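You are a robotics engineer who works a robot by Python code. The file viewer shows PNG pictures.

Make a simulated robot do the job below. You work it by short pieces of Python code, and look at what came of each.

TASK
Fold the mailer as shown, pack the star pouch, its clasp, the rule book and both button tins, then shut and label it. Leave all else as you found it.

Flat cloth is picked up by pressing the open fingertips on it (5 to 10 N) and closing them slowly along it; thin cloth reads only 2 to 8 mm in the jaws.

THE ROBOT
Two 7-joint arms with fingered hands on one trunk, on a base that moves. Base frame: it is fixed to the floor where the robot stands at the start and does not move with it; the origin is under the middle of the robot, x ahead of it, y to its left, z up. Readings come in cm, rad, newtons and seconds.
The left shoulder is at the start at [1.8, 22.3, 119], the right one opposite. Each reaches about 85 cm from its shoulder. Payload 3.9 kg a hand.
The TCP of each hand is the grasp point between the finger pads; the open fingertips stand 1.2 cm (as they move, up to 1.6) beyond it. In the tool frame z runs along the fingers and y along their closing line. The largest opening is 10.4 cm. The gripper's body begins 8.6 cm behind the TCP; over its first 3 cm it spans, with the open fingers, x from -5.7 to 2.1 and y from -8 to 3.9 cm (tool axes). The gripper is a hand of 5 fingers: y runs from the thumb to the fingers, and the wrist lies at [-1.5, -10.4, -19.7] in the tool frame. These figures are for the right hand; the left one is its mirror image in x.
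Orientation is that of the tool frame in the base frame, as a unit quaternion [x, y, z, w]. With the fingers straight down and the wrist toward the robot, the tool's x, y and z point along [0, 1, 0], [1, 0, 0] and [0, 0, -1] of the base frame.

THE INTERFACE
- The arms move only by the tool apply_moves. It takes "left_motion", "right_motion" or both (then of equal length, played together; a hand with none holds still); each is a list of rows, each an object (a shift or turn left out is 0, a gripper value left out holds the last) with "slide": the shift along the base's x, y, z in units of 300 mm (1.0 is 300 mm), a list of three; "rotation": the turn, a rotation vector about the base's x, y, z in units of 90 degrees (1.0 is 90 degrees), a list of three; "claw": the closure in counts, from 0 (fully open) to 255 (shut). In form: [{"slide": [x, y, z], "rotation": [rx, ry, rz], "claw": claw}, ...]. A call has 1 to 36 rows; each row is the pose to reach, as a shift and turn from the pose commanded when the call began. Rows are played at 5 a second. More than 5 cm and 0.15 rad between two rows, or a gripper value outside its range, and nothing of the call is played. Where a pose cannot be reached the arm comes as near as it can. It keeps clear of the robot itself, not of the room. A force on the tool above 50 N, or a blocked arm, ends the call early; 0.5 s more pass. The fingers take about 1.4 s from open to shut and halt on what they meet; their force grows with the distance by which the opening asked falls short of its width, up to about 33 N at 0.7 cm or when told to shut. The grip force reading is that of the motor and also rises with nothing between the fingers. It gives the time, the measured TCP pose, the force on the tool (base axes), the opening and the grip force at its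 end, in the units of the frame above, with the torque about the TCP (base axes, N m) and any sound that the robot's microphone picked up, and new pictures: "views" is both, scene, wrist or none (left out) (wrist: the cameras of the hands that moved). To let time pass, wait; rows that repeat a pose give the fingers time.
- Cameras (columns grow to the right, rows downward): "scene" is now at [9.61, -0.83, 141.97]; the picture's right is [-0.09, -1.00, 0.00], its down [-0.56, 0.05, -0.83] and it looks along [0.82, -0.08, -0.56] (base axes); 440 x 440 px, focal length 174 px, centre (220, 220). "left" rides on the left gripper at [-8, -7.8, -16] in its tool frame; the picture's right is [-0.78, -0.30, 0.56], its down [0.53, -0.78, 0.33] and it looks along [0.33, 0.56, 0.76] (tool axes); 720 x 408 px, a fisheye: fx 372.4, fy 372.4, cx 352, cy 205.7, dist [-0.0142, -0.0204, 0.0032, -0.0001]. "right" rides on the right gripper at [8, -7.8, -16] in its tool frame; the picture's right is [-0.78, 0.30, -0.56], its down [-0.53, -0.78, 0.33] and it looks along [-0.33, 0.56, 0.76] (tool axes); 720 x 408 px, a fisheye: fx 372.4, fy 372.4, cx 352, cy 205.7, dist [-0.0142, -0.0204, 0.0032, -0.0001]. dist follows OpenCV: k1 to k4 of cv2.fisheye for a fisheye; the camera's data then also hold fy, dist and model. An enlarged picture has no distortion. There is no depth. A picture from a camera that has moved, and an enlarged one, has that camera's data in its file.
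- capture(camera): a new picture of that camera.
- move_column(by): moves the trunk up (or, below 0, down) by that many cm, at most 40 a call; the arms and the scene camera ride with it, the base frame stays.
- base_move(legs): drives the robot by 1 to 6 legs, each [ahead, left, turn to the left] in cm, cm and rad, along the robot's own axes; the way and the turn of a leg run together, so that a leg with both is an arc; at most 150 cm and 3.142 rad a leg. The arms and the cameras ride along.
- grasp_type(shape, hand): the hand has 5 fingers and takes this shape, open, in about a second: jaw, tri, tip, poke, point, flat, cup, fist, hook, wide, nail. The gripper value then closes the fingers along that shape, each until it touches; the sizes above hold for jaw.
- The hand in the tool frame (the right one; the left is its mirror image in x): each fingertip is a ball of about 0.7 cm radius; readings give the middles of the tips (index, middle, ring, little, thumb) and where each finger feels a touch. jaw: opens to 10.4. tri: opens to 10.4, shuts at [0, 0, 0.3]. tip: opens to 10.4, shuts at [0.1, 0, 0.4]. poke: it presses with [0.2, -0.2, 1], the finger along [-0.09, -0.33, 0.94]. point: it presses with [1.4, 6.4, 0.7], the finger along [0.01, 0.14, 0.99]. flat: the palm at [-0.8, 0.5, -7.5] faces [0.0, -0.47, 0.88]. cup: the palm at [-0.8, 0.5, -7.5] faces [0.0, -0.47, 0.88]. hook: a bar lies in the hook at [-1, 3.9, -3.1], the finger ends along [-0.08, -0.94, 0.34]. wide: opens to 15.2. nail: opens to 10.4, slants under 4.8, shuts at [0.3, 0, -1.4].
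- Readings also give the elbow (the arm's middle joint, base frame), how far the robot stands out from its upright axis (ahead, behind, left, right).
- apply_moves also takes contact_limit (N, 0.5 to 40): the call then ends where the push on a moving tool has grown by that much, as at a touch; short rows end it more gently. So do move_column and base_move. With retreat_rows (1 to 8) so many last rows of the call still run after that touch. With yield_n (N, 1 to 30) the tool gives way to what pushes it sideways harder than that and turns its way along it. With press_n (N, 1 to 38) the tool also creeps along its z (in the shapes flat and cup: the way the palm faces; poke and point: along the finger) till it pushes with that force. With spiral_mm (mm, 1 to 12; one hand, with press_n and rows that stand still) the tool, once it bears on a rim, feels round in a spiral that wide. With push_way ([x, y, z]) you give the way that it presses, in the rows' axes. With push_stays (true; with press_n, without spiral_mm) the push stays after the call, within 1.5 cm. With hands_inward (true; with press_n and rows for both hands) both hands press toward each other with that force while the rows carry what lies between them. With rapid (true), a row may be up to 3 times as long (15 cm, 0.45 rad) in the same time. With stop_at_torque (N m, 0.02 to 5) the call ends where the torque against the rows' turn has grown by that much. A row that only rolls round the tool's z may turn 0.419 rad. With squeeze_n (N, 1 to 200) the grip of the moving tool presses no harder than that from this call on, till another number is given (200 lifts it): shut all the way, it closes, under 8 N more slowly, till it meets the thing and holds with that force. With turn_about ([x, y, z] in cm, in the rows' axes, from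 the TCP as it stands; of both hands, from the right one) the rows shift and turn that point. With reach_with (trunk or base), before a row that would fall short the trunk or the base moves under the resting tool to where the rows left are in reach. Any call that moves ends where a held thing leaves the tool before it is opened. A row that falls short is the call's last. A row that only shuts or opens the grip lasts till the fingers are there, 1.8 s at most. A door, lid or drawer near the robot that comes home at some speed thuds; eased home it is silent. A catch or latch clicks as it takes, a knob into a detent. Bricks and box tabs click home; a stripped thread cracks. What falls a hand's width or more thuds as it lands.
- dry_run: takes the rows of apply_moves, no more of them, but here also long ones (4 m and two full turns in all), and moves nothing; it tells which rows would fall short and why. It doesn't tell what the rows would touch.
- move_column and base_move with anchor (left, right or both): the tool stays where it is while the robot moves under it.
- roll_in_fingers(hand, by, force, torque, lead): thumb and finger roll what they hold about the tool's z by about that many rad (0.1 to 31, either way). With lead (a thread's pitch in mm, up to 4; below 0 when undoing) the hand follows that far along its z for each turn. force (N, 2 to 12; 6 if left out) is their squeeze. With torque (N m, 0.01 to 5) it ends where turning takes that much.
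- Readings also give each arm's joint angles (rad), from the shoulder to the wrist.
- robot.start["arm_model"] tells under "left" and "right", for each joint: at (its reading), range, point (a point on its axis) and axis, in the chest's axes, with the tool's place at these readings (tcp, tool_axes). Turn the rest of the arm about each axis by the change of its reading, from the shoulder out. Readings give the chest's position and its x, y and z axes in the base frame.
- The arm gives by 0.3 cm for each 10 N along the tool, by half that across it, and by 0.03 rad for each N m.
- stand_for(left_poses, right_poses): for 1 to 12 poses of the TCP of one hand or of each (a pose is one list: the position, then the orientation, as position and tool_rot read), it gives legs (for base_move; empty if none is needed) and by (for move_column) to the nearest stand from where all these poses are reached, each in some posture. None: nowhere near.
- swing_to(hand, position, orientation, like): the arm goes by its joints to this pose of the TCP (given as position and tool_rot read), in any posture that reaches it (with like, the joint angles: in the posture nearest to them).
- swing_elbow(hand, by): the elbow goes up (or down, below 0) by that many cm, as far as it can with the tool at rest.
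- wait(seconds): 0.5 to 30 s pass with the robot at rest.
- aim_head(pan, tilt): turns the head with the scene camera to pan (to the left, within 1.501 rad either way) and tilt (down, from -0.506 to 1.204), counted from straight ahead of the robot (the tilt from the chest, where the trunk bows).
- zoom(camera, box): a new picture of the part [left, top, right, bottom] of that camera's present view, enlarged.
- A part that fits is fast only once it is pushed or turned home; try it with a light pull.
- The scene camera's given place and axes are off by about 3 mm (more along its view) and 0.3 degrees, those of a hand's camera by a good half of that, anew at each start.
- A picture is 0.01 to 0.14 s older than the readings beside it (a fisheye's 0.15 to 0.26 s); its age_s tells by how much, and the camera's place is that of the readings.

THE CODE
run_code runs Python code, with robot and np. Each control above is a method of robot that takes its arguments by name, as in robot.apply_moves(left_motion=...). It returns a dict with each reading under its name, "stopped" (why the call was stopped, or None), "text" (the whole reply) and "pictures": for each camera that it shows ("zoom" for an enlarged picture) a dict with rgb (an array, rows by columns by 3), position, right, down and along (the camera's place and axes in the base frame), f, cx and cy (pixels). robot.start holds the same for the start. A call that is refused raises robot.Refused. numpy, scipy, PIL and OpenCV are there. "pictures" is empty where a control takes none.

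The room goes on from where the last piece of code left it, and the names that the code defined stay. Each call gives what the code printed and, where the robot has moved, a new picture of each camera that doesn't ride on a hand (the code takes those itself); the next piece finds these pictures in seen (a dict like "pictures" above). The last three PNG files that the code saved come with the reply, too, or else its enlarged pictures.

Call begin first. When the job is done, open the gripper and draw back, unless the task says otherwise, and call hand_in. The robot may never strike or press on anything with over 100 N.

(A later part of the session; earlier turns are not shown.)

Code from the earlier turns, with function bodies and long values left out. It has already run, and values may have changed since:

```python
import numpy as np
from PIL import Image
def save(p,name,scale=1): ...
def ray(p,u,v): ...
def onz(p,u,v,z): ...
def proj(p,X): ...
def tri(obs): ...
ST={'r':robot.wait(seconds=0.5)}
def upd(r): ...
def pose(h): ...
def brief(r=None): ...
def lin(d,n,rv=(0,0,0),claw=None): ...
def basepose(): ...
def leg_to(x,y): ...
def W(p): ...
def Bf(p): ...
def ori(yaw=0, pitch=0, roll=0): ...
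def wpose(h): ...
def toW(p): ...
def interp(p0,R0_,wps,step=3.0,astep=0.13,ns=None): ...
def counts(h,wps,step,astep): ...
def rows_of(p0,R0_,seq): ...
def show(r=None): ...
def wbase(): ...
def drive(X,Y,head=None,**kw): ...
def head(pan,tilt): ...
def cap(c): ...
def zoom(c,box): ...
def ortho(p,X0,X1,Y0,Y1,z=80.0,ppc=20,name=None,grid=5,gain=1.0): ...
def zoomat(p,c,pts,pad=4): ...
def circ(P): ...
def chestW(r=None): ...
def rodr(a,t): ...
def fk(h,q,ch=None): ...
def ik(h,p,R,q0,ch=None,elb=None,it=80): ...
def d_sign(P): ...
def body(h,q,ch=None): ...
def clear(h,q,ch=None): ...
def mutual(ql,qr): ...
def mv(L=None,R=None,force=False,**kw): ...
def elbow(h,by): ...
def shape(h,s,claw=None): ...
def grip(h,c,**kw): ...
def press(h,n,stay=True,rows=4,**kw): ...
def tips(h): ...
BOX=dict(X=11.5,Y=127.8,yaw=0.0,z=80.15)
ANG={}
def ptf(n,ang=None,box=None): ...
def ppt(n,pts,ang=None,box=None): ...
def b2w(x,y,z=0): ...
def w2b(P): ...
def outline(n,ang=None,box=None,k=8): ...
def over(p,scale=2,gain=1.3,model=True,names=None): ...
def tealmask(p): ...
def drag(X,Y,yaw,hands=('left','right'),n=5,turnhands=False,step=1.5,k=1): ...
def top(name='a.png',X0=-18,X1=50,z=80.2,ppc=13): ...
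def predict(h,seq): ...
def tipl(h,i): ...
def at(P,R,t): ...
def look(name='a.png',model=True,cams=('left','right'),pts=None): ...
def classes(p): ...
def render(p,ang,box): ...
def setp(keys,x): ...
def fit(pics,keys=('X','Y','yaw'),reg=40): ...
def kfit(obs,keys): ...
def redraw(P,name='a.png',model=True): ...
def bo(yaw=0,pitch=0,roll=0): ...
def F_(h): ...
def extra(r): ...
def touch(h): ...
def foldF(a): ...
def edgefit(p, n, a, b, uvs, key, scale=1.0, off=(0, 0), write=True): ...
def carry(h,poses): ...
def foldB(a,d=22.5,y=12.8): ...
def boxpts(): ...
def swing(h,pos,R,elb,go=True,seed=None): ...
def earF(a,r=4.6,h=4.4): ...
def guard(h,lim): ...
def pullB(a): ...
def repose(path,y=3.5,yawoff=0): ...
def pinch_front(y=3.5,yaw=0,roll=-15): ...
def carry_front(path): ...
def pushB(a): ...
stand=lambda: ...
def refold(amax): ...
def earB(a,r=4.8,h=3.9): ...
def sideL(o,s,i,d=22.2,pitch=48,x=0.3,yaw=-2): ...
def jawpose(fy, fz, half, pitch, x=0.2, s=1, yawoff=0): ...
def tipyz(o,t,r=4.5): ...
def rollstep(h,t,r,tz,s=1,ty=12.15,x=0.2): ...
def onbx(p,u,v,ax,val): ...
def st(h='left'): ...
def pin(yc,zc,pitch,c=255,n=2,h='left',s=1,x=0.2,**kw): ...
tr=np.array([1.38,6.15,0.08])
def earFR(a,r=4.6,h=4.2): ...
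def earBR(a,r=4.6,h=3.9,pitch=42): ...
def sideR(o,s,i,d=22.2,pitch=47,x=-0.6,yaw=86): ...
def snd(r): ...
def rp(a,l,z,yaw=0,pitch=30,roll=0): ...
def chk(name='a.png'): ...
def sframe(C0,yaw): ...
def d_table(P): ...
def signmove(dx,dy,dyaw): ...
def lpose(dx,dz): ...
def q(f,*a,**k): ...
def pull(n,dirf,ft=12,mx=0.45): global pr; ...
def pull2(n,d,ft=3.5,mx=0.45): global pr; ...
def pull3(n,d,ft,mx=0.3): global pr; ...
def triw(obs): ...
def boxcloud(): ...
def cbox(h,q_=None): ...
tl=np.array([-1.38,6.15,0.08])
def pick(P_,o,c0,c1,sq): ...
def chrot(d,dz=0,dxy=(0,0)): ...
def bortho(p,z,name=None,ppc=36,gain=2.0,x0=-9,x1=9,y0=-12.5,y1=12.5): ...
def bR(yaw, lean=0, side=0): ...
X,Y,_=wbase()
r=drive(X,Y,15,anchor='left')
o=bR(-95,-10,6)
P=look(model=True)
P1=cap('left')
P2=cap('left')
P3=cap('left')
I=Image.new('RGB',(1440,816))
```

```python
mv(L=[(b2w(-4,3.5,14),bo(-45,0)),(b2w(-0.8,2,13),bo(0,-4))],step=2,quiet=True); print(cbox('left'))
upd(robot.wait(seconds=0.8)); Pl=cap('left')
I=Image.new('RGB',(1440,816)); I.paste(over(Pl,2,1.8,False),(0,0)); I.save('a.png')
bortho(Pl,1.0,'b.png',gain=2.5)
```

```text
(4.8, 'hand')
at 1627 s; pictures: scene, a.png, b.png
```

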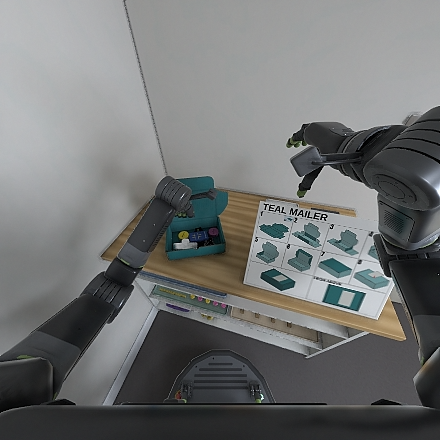

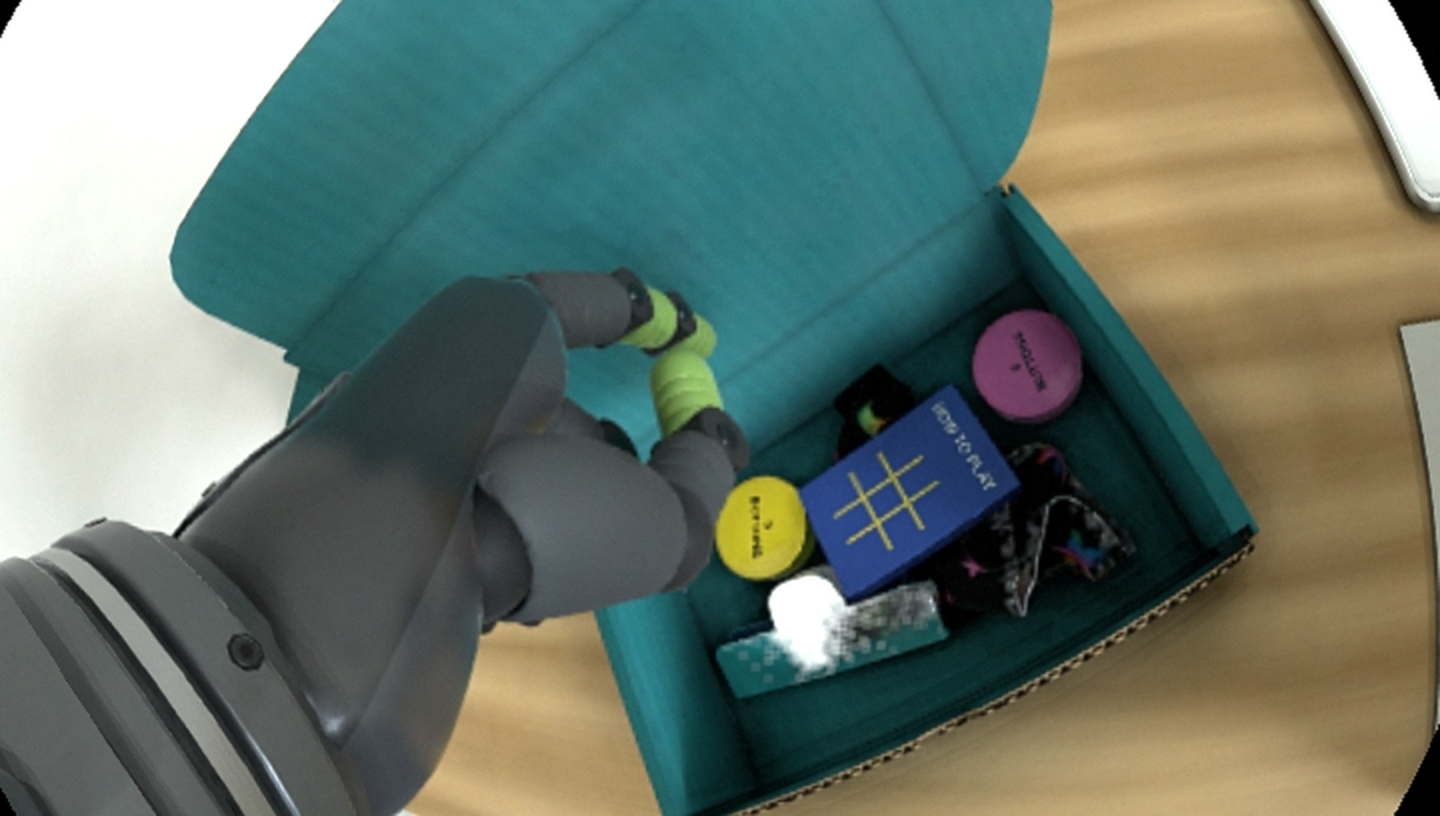

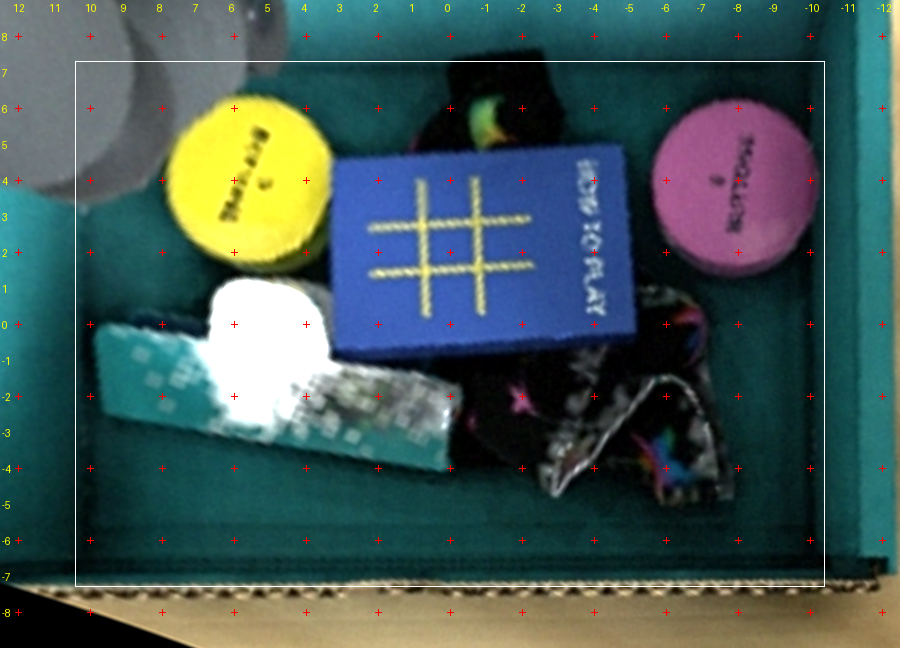

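```python
mv(L=[(b2w(-10,8,17),bo(0,10))],step=2,quiet=True)
r=upd(robot.move_column(by=9)); 
X,Y,_=wbase(); r=drive(X,Y,26); print(np.round(chestW()[0],1))
head(0,0.7)
upd(robot.wait(seconds=0.5)); P=look(); fit([P['scene'],P['left']],('X','Y','yaw','lid'))
print(w2b(ppt('tuck',[33.38,0])),w2b(ppt('wL',[25.48,15.4])),w2b(ppt('wL',[24,14,-0.85],dict(ANG,wL=90))),w2b(ppt('wL',[24,14,0.85],dict(ANG,wL=90))))
```

```text
base [-44.39  96.45  25.48]
L [-11.16 130.84 106.05] ypr [35. 10.  0.] F [ 0.5 -0.1 -0.5] gap 0.03 g 0.1 elb [-41. 130. 101.]
R [  1.99 100.46 130.62] ypr [30. 33.  0.] F [ 0.3 -0.3  0.4] gap 10.12 g 0.0 elb [ -2.  75. 118.]
[-46.7  95.3 127.7]
fit {'X': 6.9, 'Y': 121.3, 'yaw': 25.4, 'lid': 1.6} 822
[ 9.13  0.   25.89] [ 8.67 15.4  18.01] [ 4.84 11.1  16.75] [ 4.84  9.4  16.75]
at 1633 s; pictures: scene, a.png
```

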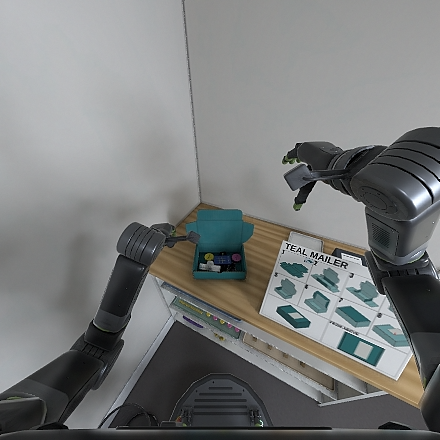

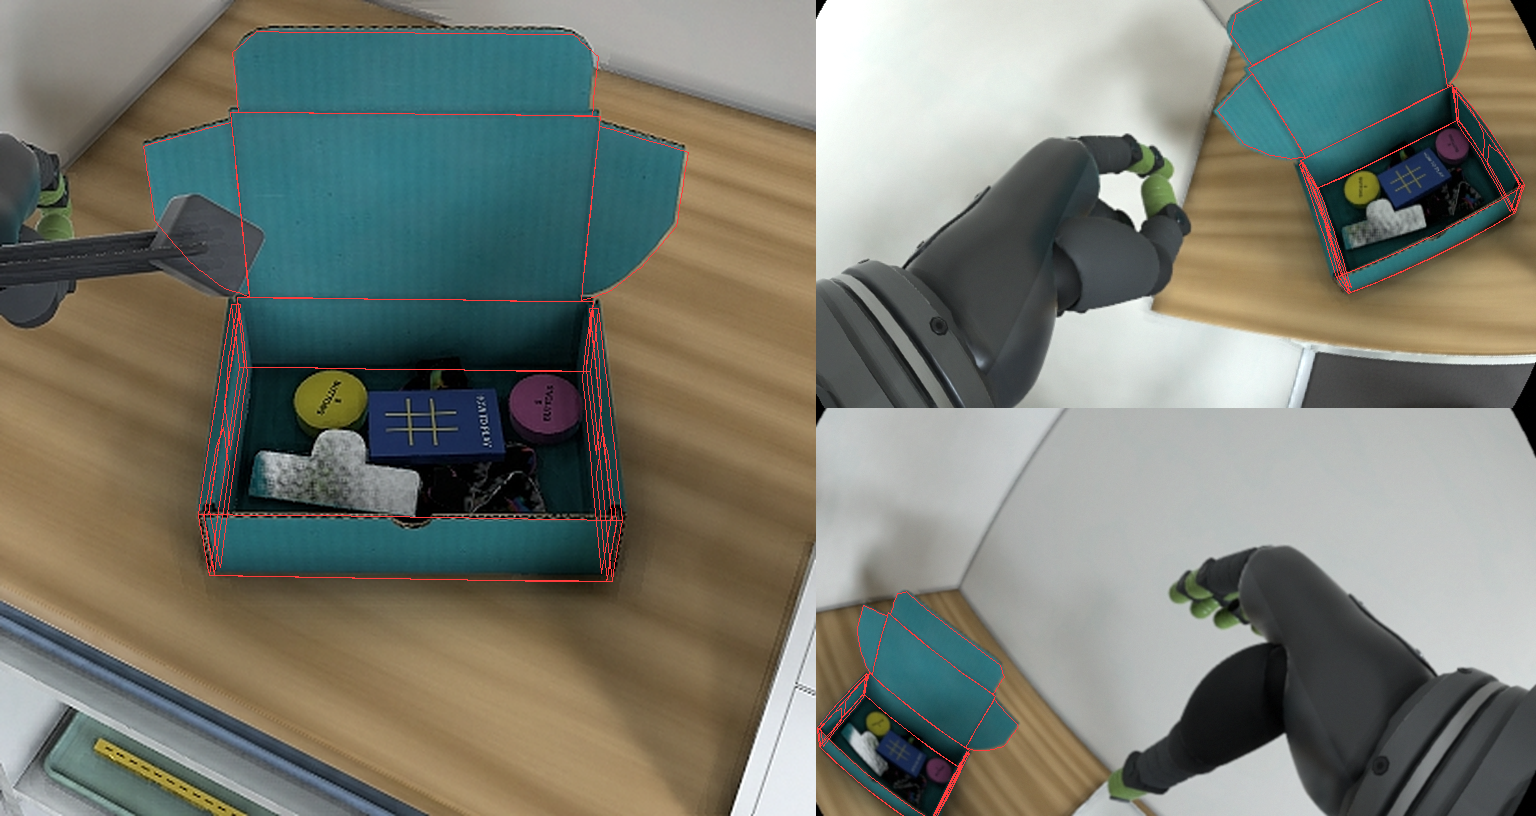

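```python
oh=bo(0,3,25); ph=b2w(8.95,1.5,22.3); up=-oh.apply([0,0,1])
def wingpath(side,angs,s=24.0,r=4.1,off=0.85,o=None,t=None):
    n='wL' if side>0 else 'wR'
    return [at(ppt(n,[s,side*(10.25+r),-off],dict(ANG,**{n:a})),o,t) for a in angs]
ol=bo(-5,8,-8)
w0=wingpath(1,[-18],o=ol,t=tl)[0]
mv(R=[(ph+up*10,oh,150),(ph,oh)],L=[(w0[0]+[0,0,7],ol),w0],dry=True)
qr=ik('right',ph,oh,ST['r']['right_joint angles'])[0]; ql=ST['r']['left_joint angles']
for p_,R_ in wingpath(1,[0,45,90,135],o=ol,t=tl):
    ql,e,a,_=ik('left',p_,R_,ql); print(round(e,1),mutual(ql,qr),clear('left',ql),clear('right',qr),np.round(ql,2))
print(np.round(qr,2))
```

```text
pred left (12.1, 'hand-lwall') err 0.0 elb [-37. 131. 103.] [ 0.63  0.2  -0.29  1.43  0.34 -1.19  0.22]
pred right (6.5, 'fore-sign') err 0.0 elb [ -9.  89. 111.] [ 0.97  0.03 -0.6   1.09  0.48 -1.11  0.69]
mutual (7.8, 'Lcam-Rcam')
every row is in reach
left fingertips at the last pose, as now bent (base frame): [[133.8, 37.4, 96.7], [131.3, 45.3, 101.0], [132.1, 46.5, 101.3], [133.1, 47.4, 101.5], [131.4, 40.2, 98.9]]
right fingertips at the last pose, as now bent (base frame): [[128.5, 26.3, 102.9], [127.5, 25.1, 102.1], [126.4, 23.8, 101.6], [124.6, 22.5, 102.8], [119.7, 34.0, 102.1]]
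0.0 (8.7, 'Lcam-Rcam') (12.2, 'hand-lwall') (6.4, 'fore-sign') [ 0.6   0.25 -0.31  1.49  0.37 -1.2   0.25]
0.0 (10.0, 'Lcam-Rcam') (14.1, 'hand-lwall') (6.4, 'fore-sign') [ 0.52  0.26 -0.31  1.64  0.34 -1.26  0.3 ]
0.0 (10.0, 'Lcam-Rcam') (17.3, 'hand-lwall') (6.4, 'fore-sign') [ 0.49  0.23 -0.35  1.71  0.28 -1.3   0.35]
0.0 (8.6, 'Lcam-Rcam') (19.9, 'hand-lwall') (6.4, 'fore-sign') [ 0.52  0.17 -0.39  1.67  0.22 -1.3   0.39]
[ 0.98  0.05 -0.64  1.09  0.51 -1.1   0.71]
at 1633 s; pictures: scene
```

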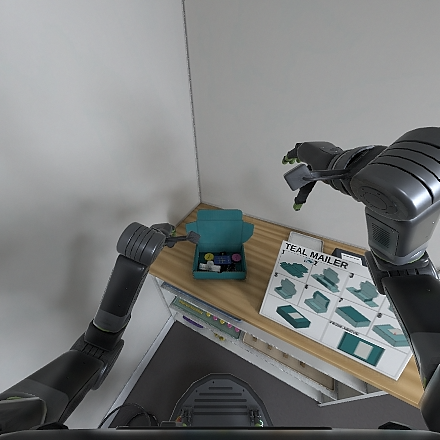

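```python
ph=b2w(8.95,2.5,22.5)
mv(R=[(ph+up*11,oh,150)],step=2.5,quiet=True)
mv(R=[(ph,oh)],step=1.0,contact_limit=4,quiet=True); print(touch('right'))
r=upd(robot.apply_moves(right_motion=[{'claw':255}]*2,squeeze_n=28)); print(touch('right'),r['right_finger_gap'],F_('right'))
mv(L=[(w0[0]+[0,0,8],ol)],step=2.5,quiet=True)
mv(L=[w0],step=1.0,contact_limit=4,quiet=True); show(); print(touch('left'))
upd(robot.wait(seconds=0.5)); P=look(pts=[b2w(x,y,z) for x in(-10,12) for y in(-18,18) for z in(0,26)])
```

```text
[]
['right_touch: [[0.64, 0.1, 0.38], [-0.98, -0.08, 0.17], [-2.58, -0.23, -0.21], -, [0.1, -0.22, 0.16]]'] 0.0 [-0.3  0.1  0. ]
L [  4.36 137.38  95.67] ypr [21.  8. -8.] F [1.6 0.4 1.8] gap 0.03 g 0.1 elb [-37. 132. 103.]
R [ 13.94 127.39 102.63] ypr [25.  3. 25.] F [ 0.3 -0.  -0.4] gap 0.0 g 28.3 elb [ -8.  88. 111.]
['left_touch: [[-1.44, 5.25, -2.2], -, -, -, -]']
at 1650 s; pictures: scene, a.png
```

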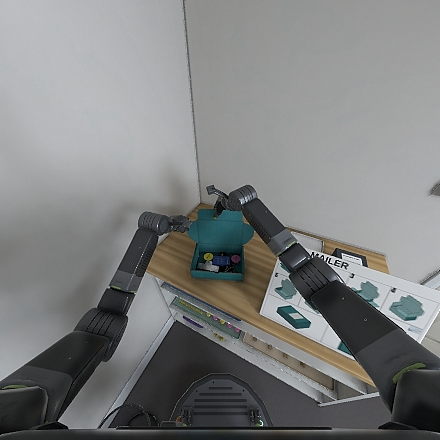

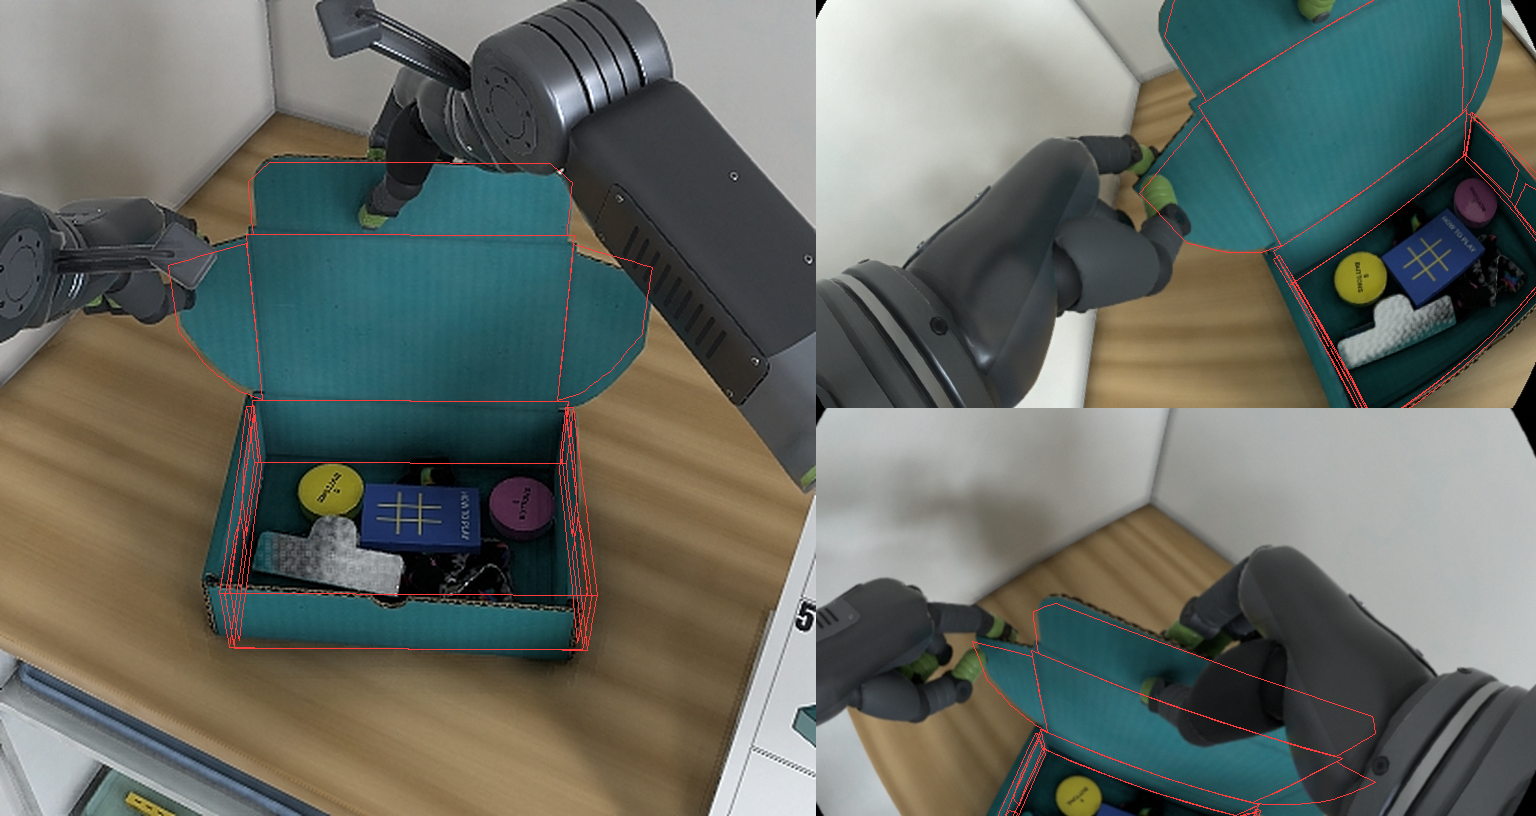

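```python
ANG.setdefault('wR',0); ANG.setdefault('tuck',0)
fit([P['scene'],P['left'],P['right']],('X','Y','yaw','lid','wL'))
ol=bo(-5,0,-8)
mv(L=wingpath(1,[0,15,30,45,60],o=ol,t=tl,s=24.3,r=4.0,off=0.95),step=0.5,contact_limit=9,quiet=True); show(); print(touch('left'),touch('right'))
ANG['wL']=60
upd(robot.wait(seconds=0.5)); BP=lambda:[b2w(x,y,z) for x in(-10,12) for y in(-18,18) for z in(0,26)]
P=look(pts=BP()); fit([P['scene'],P['left'],P['right']],('X','Y','yaw','lid','wL'))
```

```text
fit {'X': 6.4, 'Y': 122.0, 'yaw': 20.9, 'lid': 1.3, 'wL': 5.9} 1484
L [  0.62 136.22  97.1 ] ypr [16.  0. -8.] F [-0.1  4.5 -0.9] gap 9.57 g 0.2 elb [-38. 133. 104.]
R [ 14.07 127.23 102.8 ] ypr [26.  3. 25.] F [ 1.2 -4.1  0.1] gap 0.0 g 28.1 elb [ -8.  89. 111.]
['left_touch: [[-1.76, 5.61, -1.44], -, -, -, -]'] ['right_touch: [[0.62, 0.03, 0.31], [-1.12, -0.13, 0.19], [-2.75, -0.13, -0.08], [-4.17, 0.09, -1.22], [-0.08, -0.35, 0.25]]']
fit {'X': 6.5, 'Y': 120.4, 'yaw': 28.2, 'lid': -1.4, 'wL': 28.3} 1038
at 1655 s; pictures: scene, a.png
```

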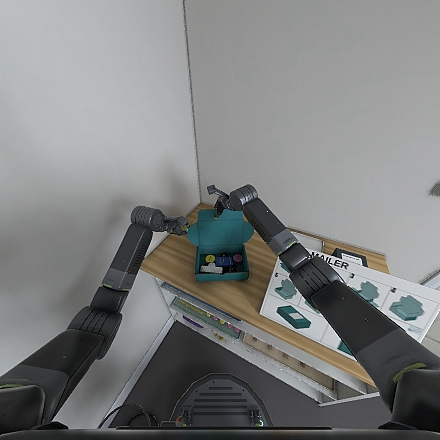

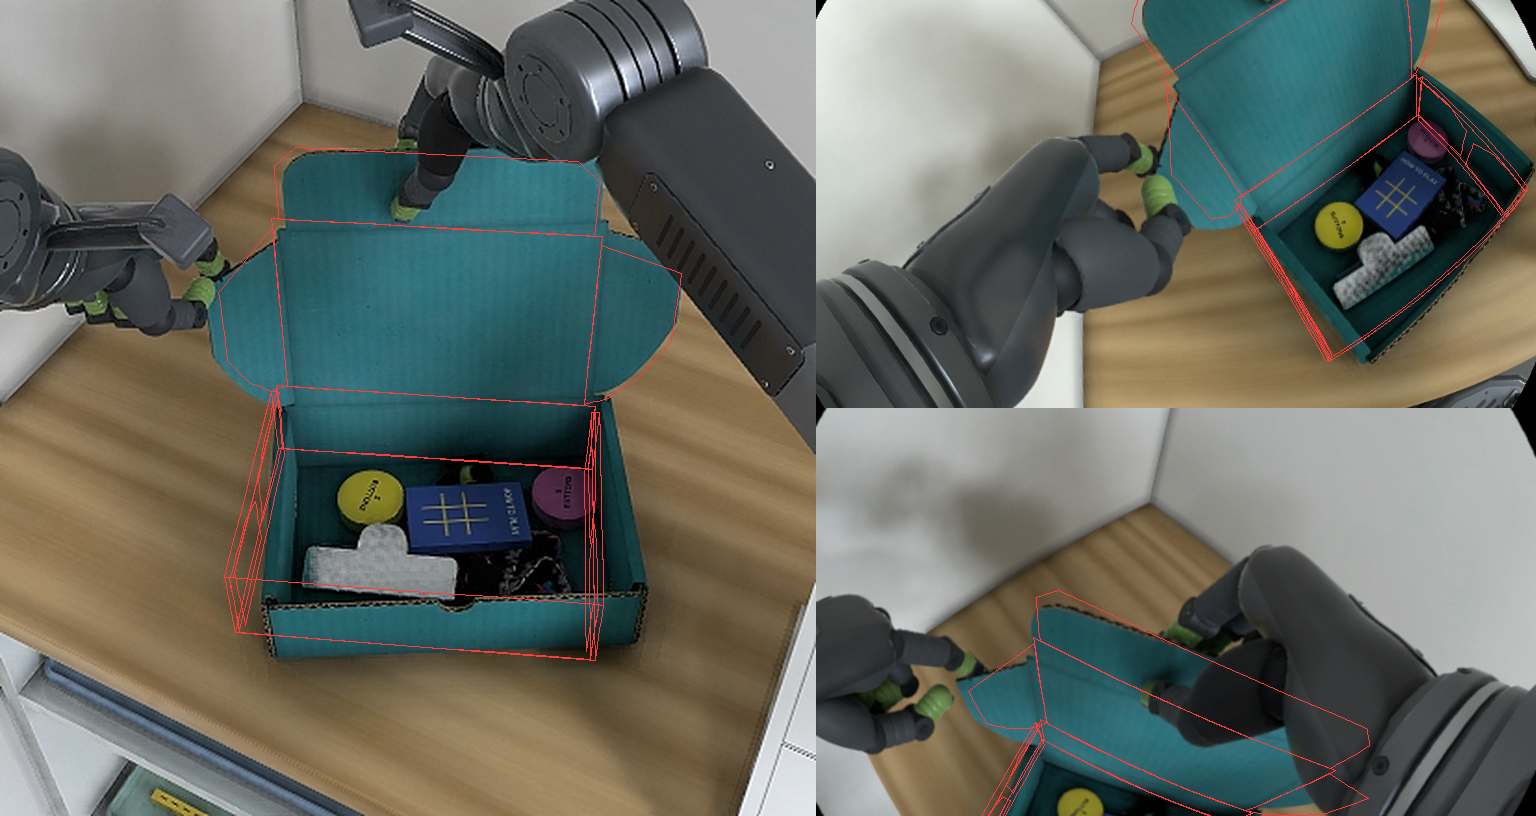

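```python
def pco(n,P_):
    T=ptf(n); return np.linalg.solve(T[:3,:3],np.array(P_)-T[:3,3])
print(np.round(pco('wL',tips('left')[0]),2))
ol=bo(-8,0,-8)
mv(L=wingpath(1,[38,50,62,75,88],o=ol,t=tl,s=24.2,r=3.9,off=0.95),step=0.5,contact_limit=7,quiet=True); show(); print(touch('left'),touch('right'))
ANG['wL']=85
upd(robot.wait(seconds=0.5)); P=look(pts=BP()); fit([P['scene'],P['left'],P['right']],('X','Y','yaw','lid','wL')); print(np.round(pco('wL',tips('left')[0]),2))
```

```text
[24.5  14.17 -0.87]
L [ -0.46 132.08  97.09] ypr [20. -0. -8.] F [0.7 2.9 0.7] gap 0.0 g 0.0 elb [-38. 131. 102.]
R [ 14.01 127.21 102.79] ypr [26.  3. 25.] F [-0.3 -3.3  0.9] gap 0.0 g 28.2 elb [ -8.  89. 112.]
['left_touch: [[-1.78, 6.4, 0.34], -, -, -, -]'] ['right_touch: [[0.73, -0.1, 0.26], [-1.0, -0.06, 0.29], [-2.65, -0.21, -0.1], [-4.2, -0.08, -1.39], [-0.13, -0.43, 0.32]]']
fit {'X': 6.0, 'Y': 120.6, 'yaw': 25.7, 'lid': -2.2, 'wL': 89.2} 1283
[24.1  14.35 -0.88]
at 1658 s; pictures: scene, a.png
```

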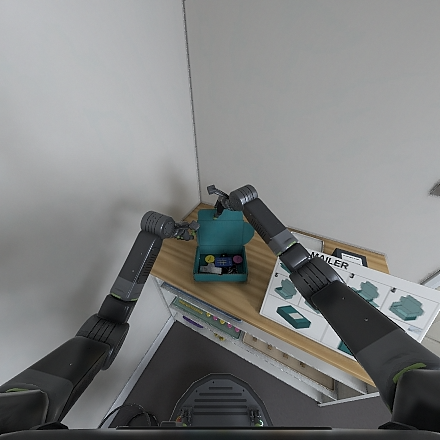

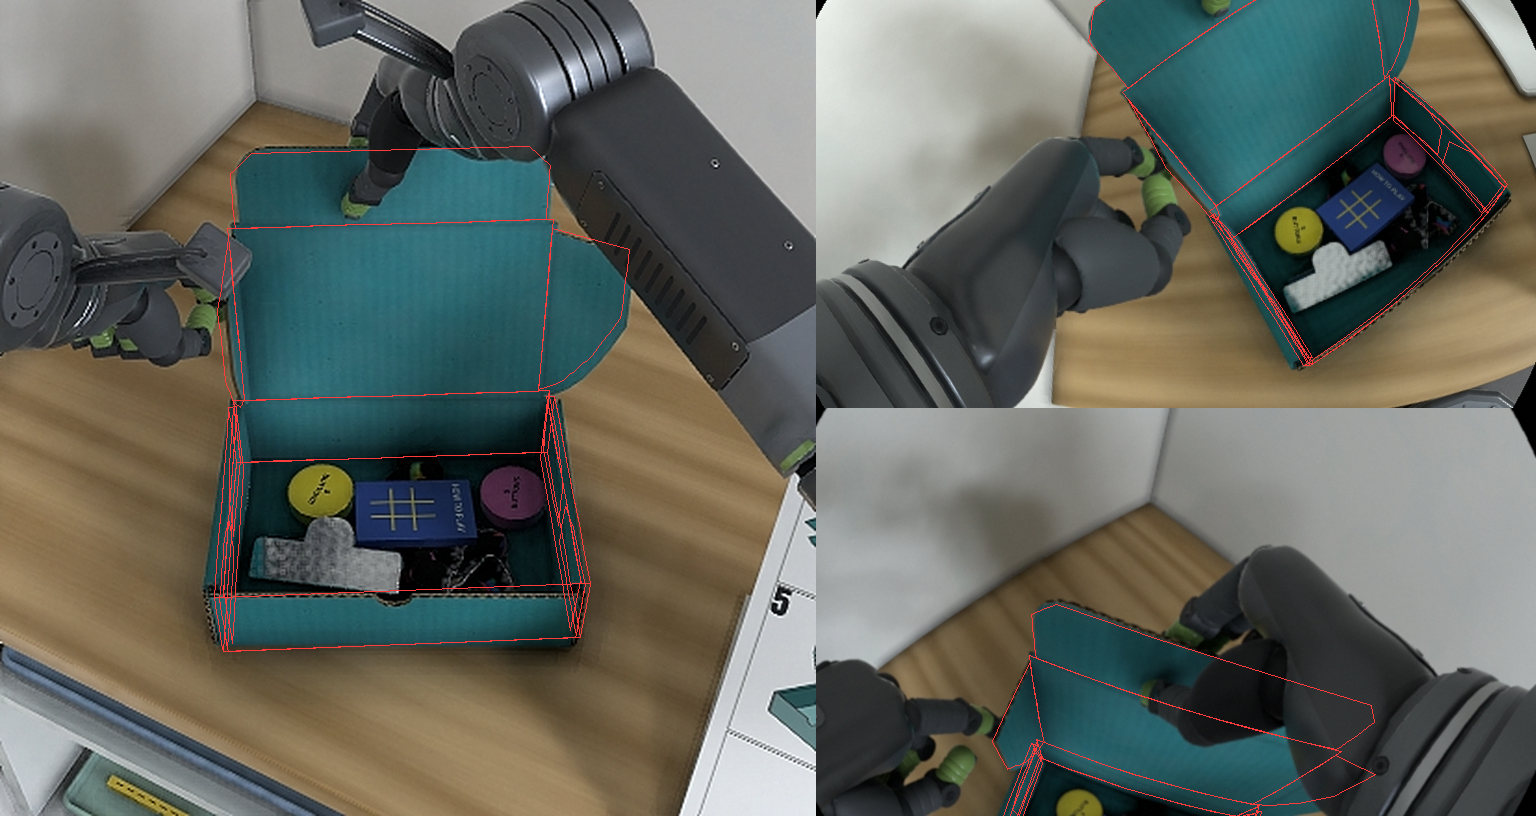

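```python
mv(L=wingpath(1,[100,110,120,128],o=ol,t=tl,s=24.2,r=3.9,off=0.9),step=0.5,contact_limit=7,quiet=True); show(); print(touch('left'))
ANG['wL']=128
upd(robot.wait(seconds=0.5)); P=look(pts=BP(),name='b.png'); fit([P['scene'],P['left'],P['right']],('X','Y','yaw','lid','wL')); print(np.round(pco('wL',tips('left')[0]),2))
mv(L=wingpath(1,[115,100,85,70,60],o=ol,t=tl,s=24.2,r=4.0,off=0.95),step=0.7,quiet=True); print(touch('left'))
ANG['wL']=90
upd(robot.wait(seconds=0.5)); P=look(pts=BP()); fit([P['scene'],P['left'],P['right']],('X','Y','yaw','lid','wL'))
```

```text
L [  1.14 129.76  97.14] ypr [20.  0. -8.] F [-1.7  2.  -0.8] gap 0.0 g 0.1 elb [-37. 131. 102.]
R [ 13.94 127.25 102.84] ypr [25.  3. 25.] F [ 1.6 -2.2  0.9] gap 0.0 g 28.3 elb [ -7.  88. 111.]
['left_touch: [[-1.83, 6.67, 0.66], -, -, -, -]']
fit {'X': 6.1, 'Y': 121.1, 'yaw': 22.2, 'lid': -1.7, 'wL': 142.2} 1656
[24.19 14.5  -2.19]
[]
fit {'X': 6.0, 'Y': 122.1, 'yaw': 18.7, 'lid': 0.8, 'wL': 93.4} 1117
at 1664 s; pictures: scene, b.png, a.png
```

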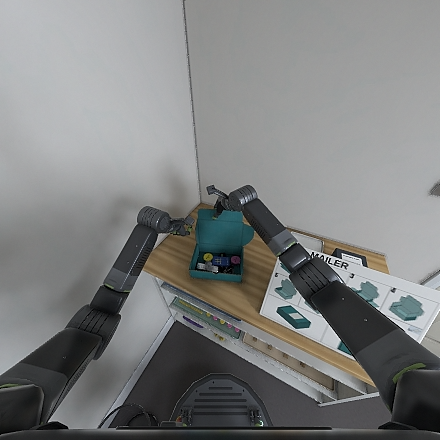

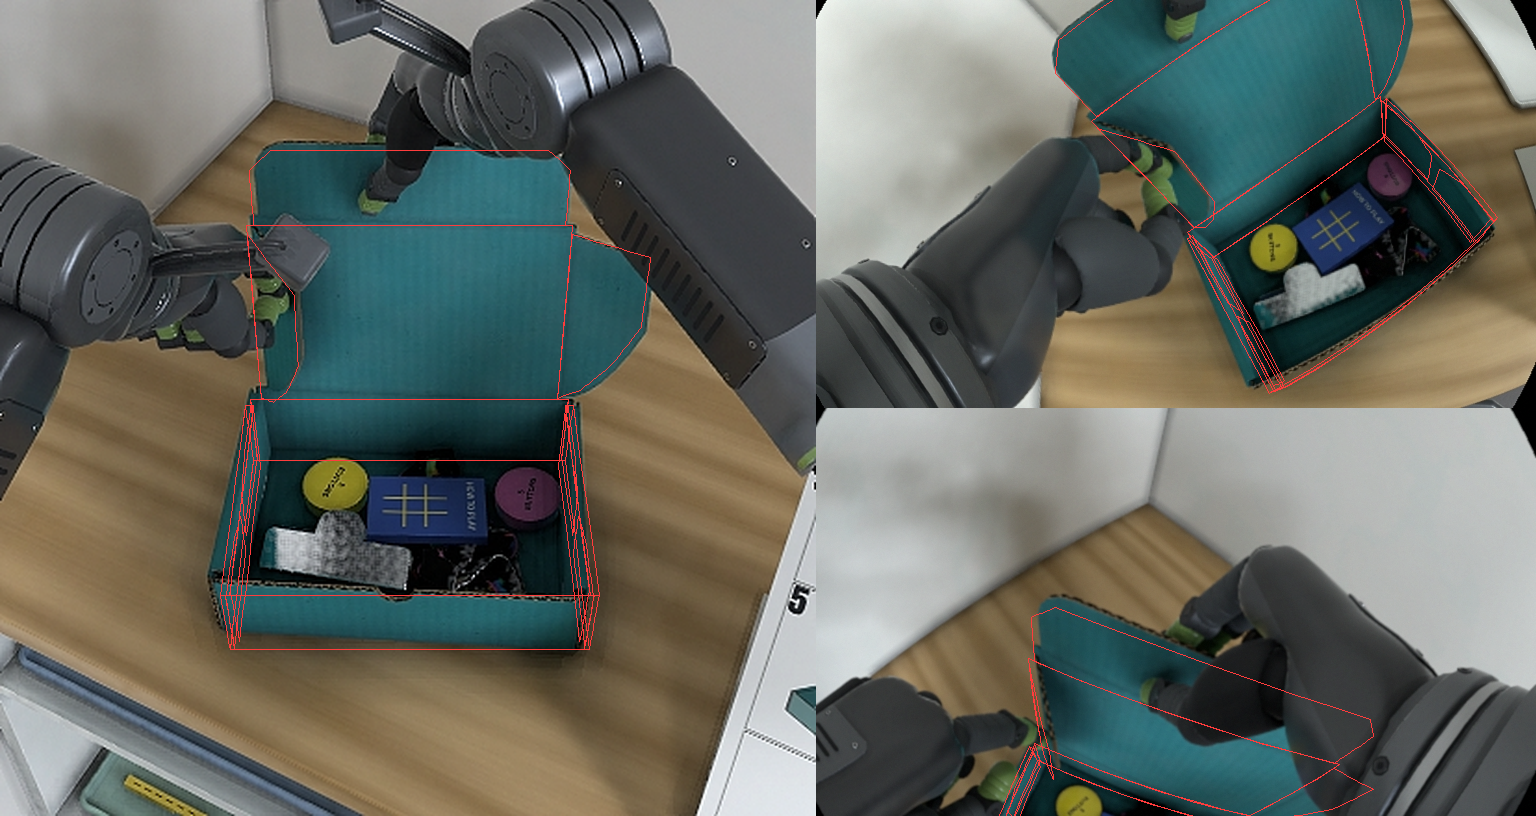

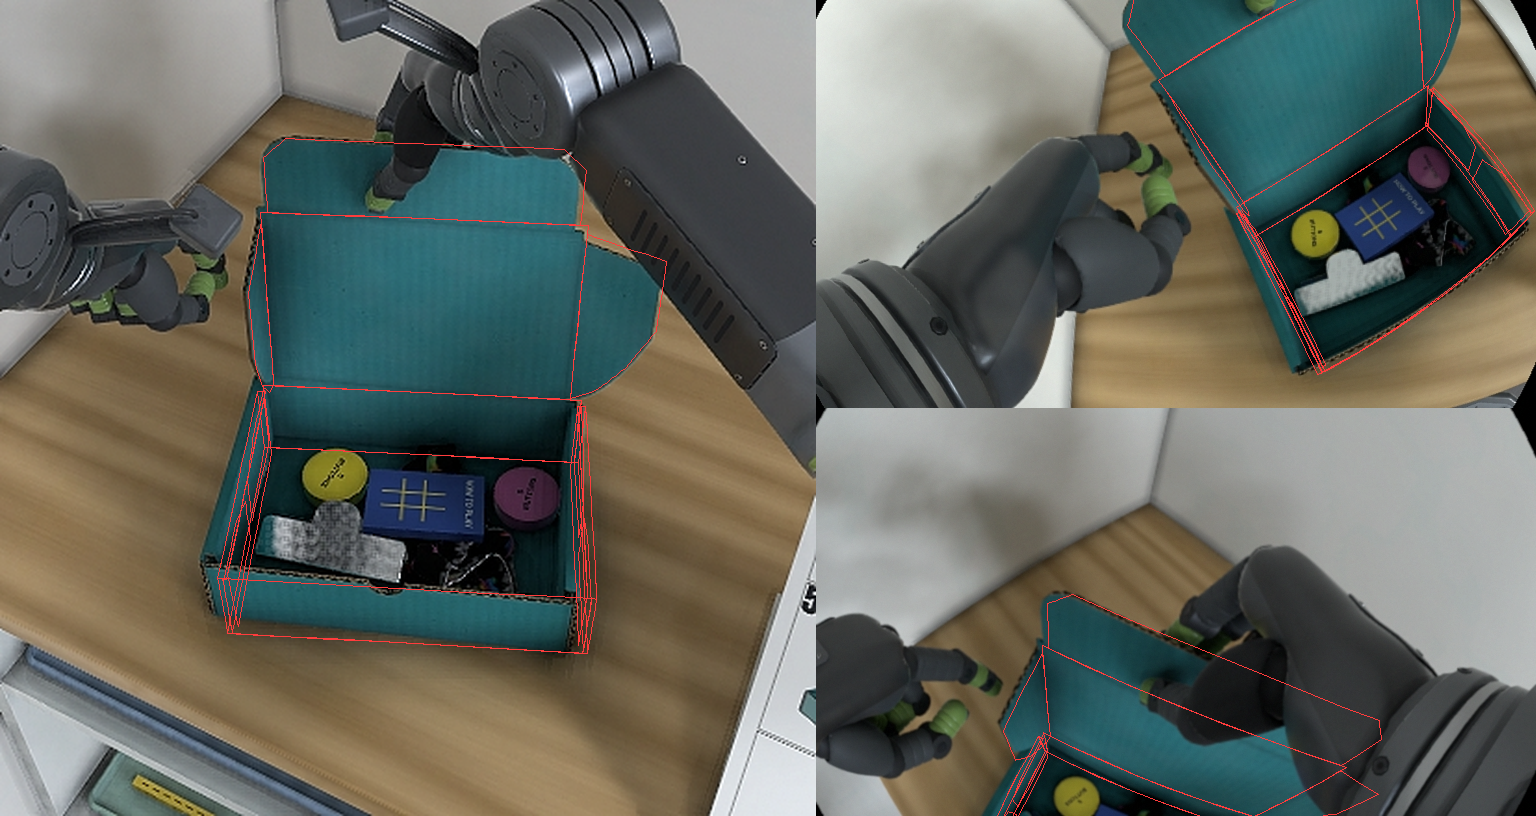

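```python
p,R=wpose('left'); mv(L=[(b2w(-2,19,22),bo(0,8,-8))],step=2,quiet=True)
mv(R=carry('right',[(6.0,122.5,26)]),step=0.5,astep=2,quiet=True); BOX.update(X=6.0,Y=122.5,yaw=26)
grip('right',150); p,R=wpose('right')
mv(R=[(p-R.apply([0,0,8]),R)],step=1.0,quiet=True)
mv(R=[(b2w(1,-17,29),bo(5,5,8))],step=2,quiet=True)
shape('right','point'); shape('left','jaw',150); show()
upd(robot.wait(seconds=0.5)); P=look(pts=BP()); fit([P['scene'],P['left'],P['right']],('X','Y','yaw','lid','wL','tuck'))
```

```text
right gap 4.13 g 0.0
left gap 4.36 g 0.2
L [ -1.94 139.44 102.17] ypr [19.  8. -8.] F [-0.2 -0.2 -0.1] gap 4.36 g 0.2 elb [-41. 136. 104.]
R [ 14.25 107.78 109.29] ypr [31.  5.  8.] F [1.  0.2 0.4] gap 0.0 g 0.0 elb [ -5.  74. 112.]
fit {'X': 6.5, 'Y': 123.0, 'yaw': 25.1, 'lid': 3.5, 'wL': 95.8, 'tuck': -0.1} 425
at 1679 s; pictures: scene, a.png
```

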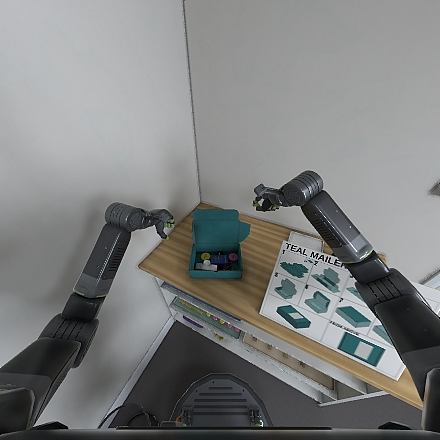

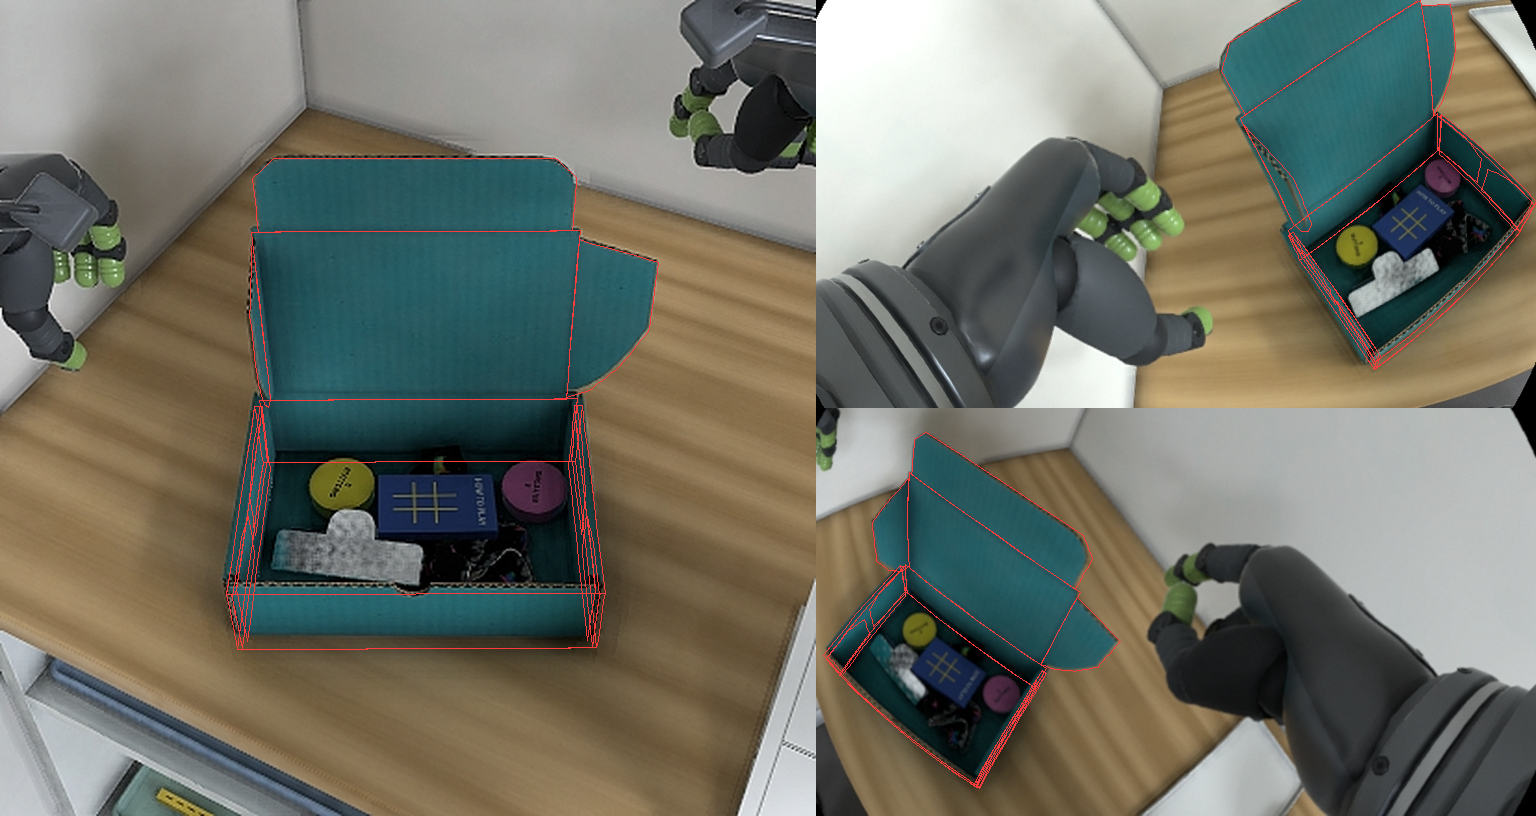

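```python
oh=bo(-3,3,-25); ph=ppt('tuck',[30.0,-2.5]); up=-oh.apply([0,0,1]); print(w2b(ph))
orr=bo(5,0,8)
w0=wingpath(-1,[-20],o=orr,t=tr,s=24.3,r=4.0,off=0.95)[0]
mv(L=[(b2w(4,14,32),bo(0,5,-15)),(ph+up*11,oh,150)],step=2.5,quiet=True)
mv(L=[(ph,oh)],step=1.0,contact_limit=4,quiet=True); print(touch('left'))
r=upd(robot.apply_moves(left_motion=[{'claw':255}]*2,squeeze_n=28)); print(touch('left'),r['left_finger_gap'],F_('left'))
upd(robot.wait(seconds=0.5)); P=look(pts=BP()); fit([P['scene'],P['left'],P['right']],('X','Y','yaw','lid'))
w0=wingpath(-1,[-20],o=orr,t=tr,s=24.3,r=4.0,off=0.95)[0]
mv(R=[(w0[0]+[0,0,8],orr),w0]+wingpath(-1,[0,45,90,130],o=orr,t=tr),dry=True)
```

```text
[ 8.4  -2.5  22.54]
[]
['left_touch: [[-0.8, 0.2, 0.28], [1.17, -0.14, 0.29], [2.66, -0.18, 0.0], -, [-0.05, -0.21, 0.22]]'] 0.0 [-0.1 -0.4  0. ]
fit {'X': 6.5, 'Y': 122.8, 'yaw': 26.2, 'lid': 2.5} 467
pred right (2.5, 'fore-sign') err 0.0 elb [ -8.  78. 107.] [ 0.79  0.37 -0.78  1.59  0.49 -1.34  0.73]
mutual (5.6, 'Lcam-Rcam')
every row is in reach
right fingertips at the last pose, as now bent (base frame): [[115.4, 26.5, 97.0], [108.0, 28.6, 102.4], [106.8, 27.6, 102.7], [106.0, 26.7, 103.0], [113.0, 28.6, 99.8]]
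at 1691 s; pictures: scene, a.png
```

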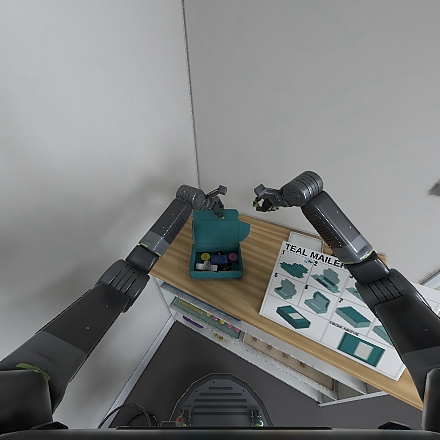

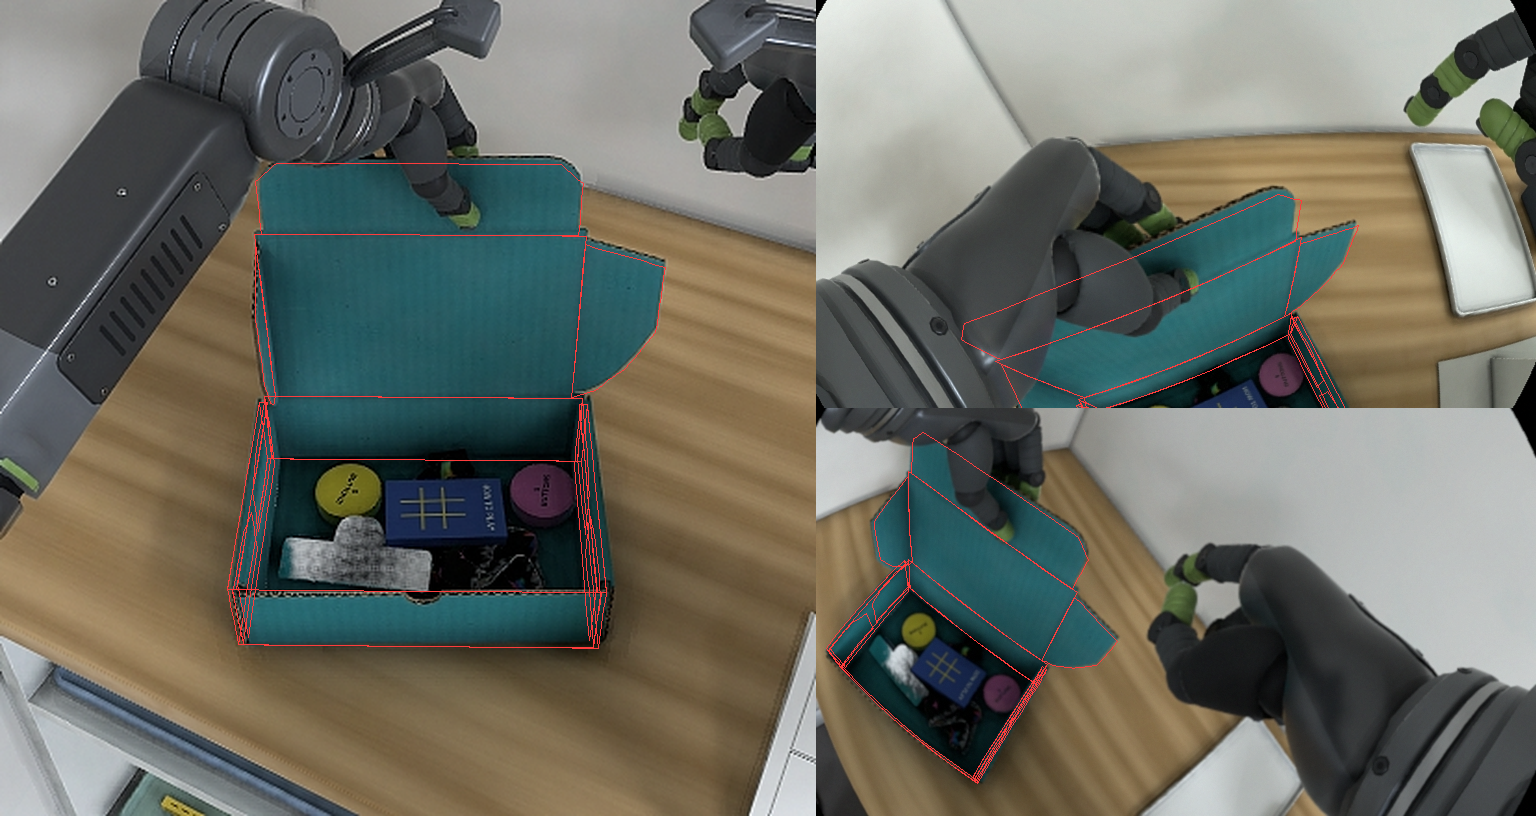

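```python
orr=bo(2,0,6)
w0=wingpath(-1,[-20],o=orr,t=tr,s=24.3,r=4.0,off=0.95)[0]
mv(R=[(w0[0]+[0,0,7],orr)],step=2,quiet=True)
elbow('right',6)
mv(R=[w0],step=1.0,contact_limit=4,quiet=True); print(touch('right'),clear('right',ST['r']['right_joint angles']))
mv(R=wingpath(-1,[0,15,30,45,60],o=orr,t=tr,s=24.3,r=3.9,off=0.95),step=0.5,contact_limit=9,quiet=True); show(); print(touch('left'),touch('right'))
ANG['wR']=35; BOX['yaw']-=6; BOX['Y']+=1
upd(robot.wait(seconds=0.5)); P=look(pts=BP()); fit([P['scene'],P['left'],P['right']],('X','Y','yaw','lid','wR')); print(np.round(pco('wR',tips('right')[0]),2))
```

```text
mutual (1.6, 'Lcam-Rcam')
L [ 15.25 124.4  102.73] ypr [ 22.   3. -25.] F [0.3 0.3 0.8] gap 0.0 g 28.1 elb [-28. 131. 111.]
R [ 17.31 111.13 103.97] ypr [28.  0.  6.] F [-0.5  0.2 -0.1] gap 0.0 g 0.0 elb [ -2.  75. 119.]
(8.9, 'upper-sign') [1.237, 0.534, -1.157, 1.419, 0.859, -1.218, 0.824]
[] (4.6, 'fore-sign')
L [ 15.08 124.53 102.65] ypr [ 22.   3. -25.] F [-2.9  1.1  0.6] gap 0.0 g 28.0 elb [-28. 131. 111.]
R [ 12.9  109.22  97.08] ypr [28.  0.  6.] F [ 3.3 -2.9  0.9] gap 9.6 g 0.2 elb [ -4.  72. 115.]
['left_touch: [[-0.65, -0.01, 0.19], [1.23, -0.14, 0.29], [2.69, -0.22, 0.01], [4.32, -0.13, -1.3], [0.26, -0.43, 0.32]]'] ['right_touch: [[1.65, 5.62, -1.54], -, -, -, -]']
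fit {'X': 5.3, 'Y': 123.2, 'yaw': 22.4, 'lid': -0.1, 'wR': 31.6} 725
[ 24.48 -13.96  -0.82]
at 1701 s; pictures: scene, a.png
```

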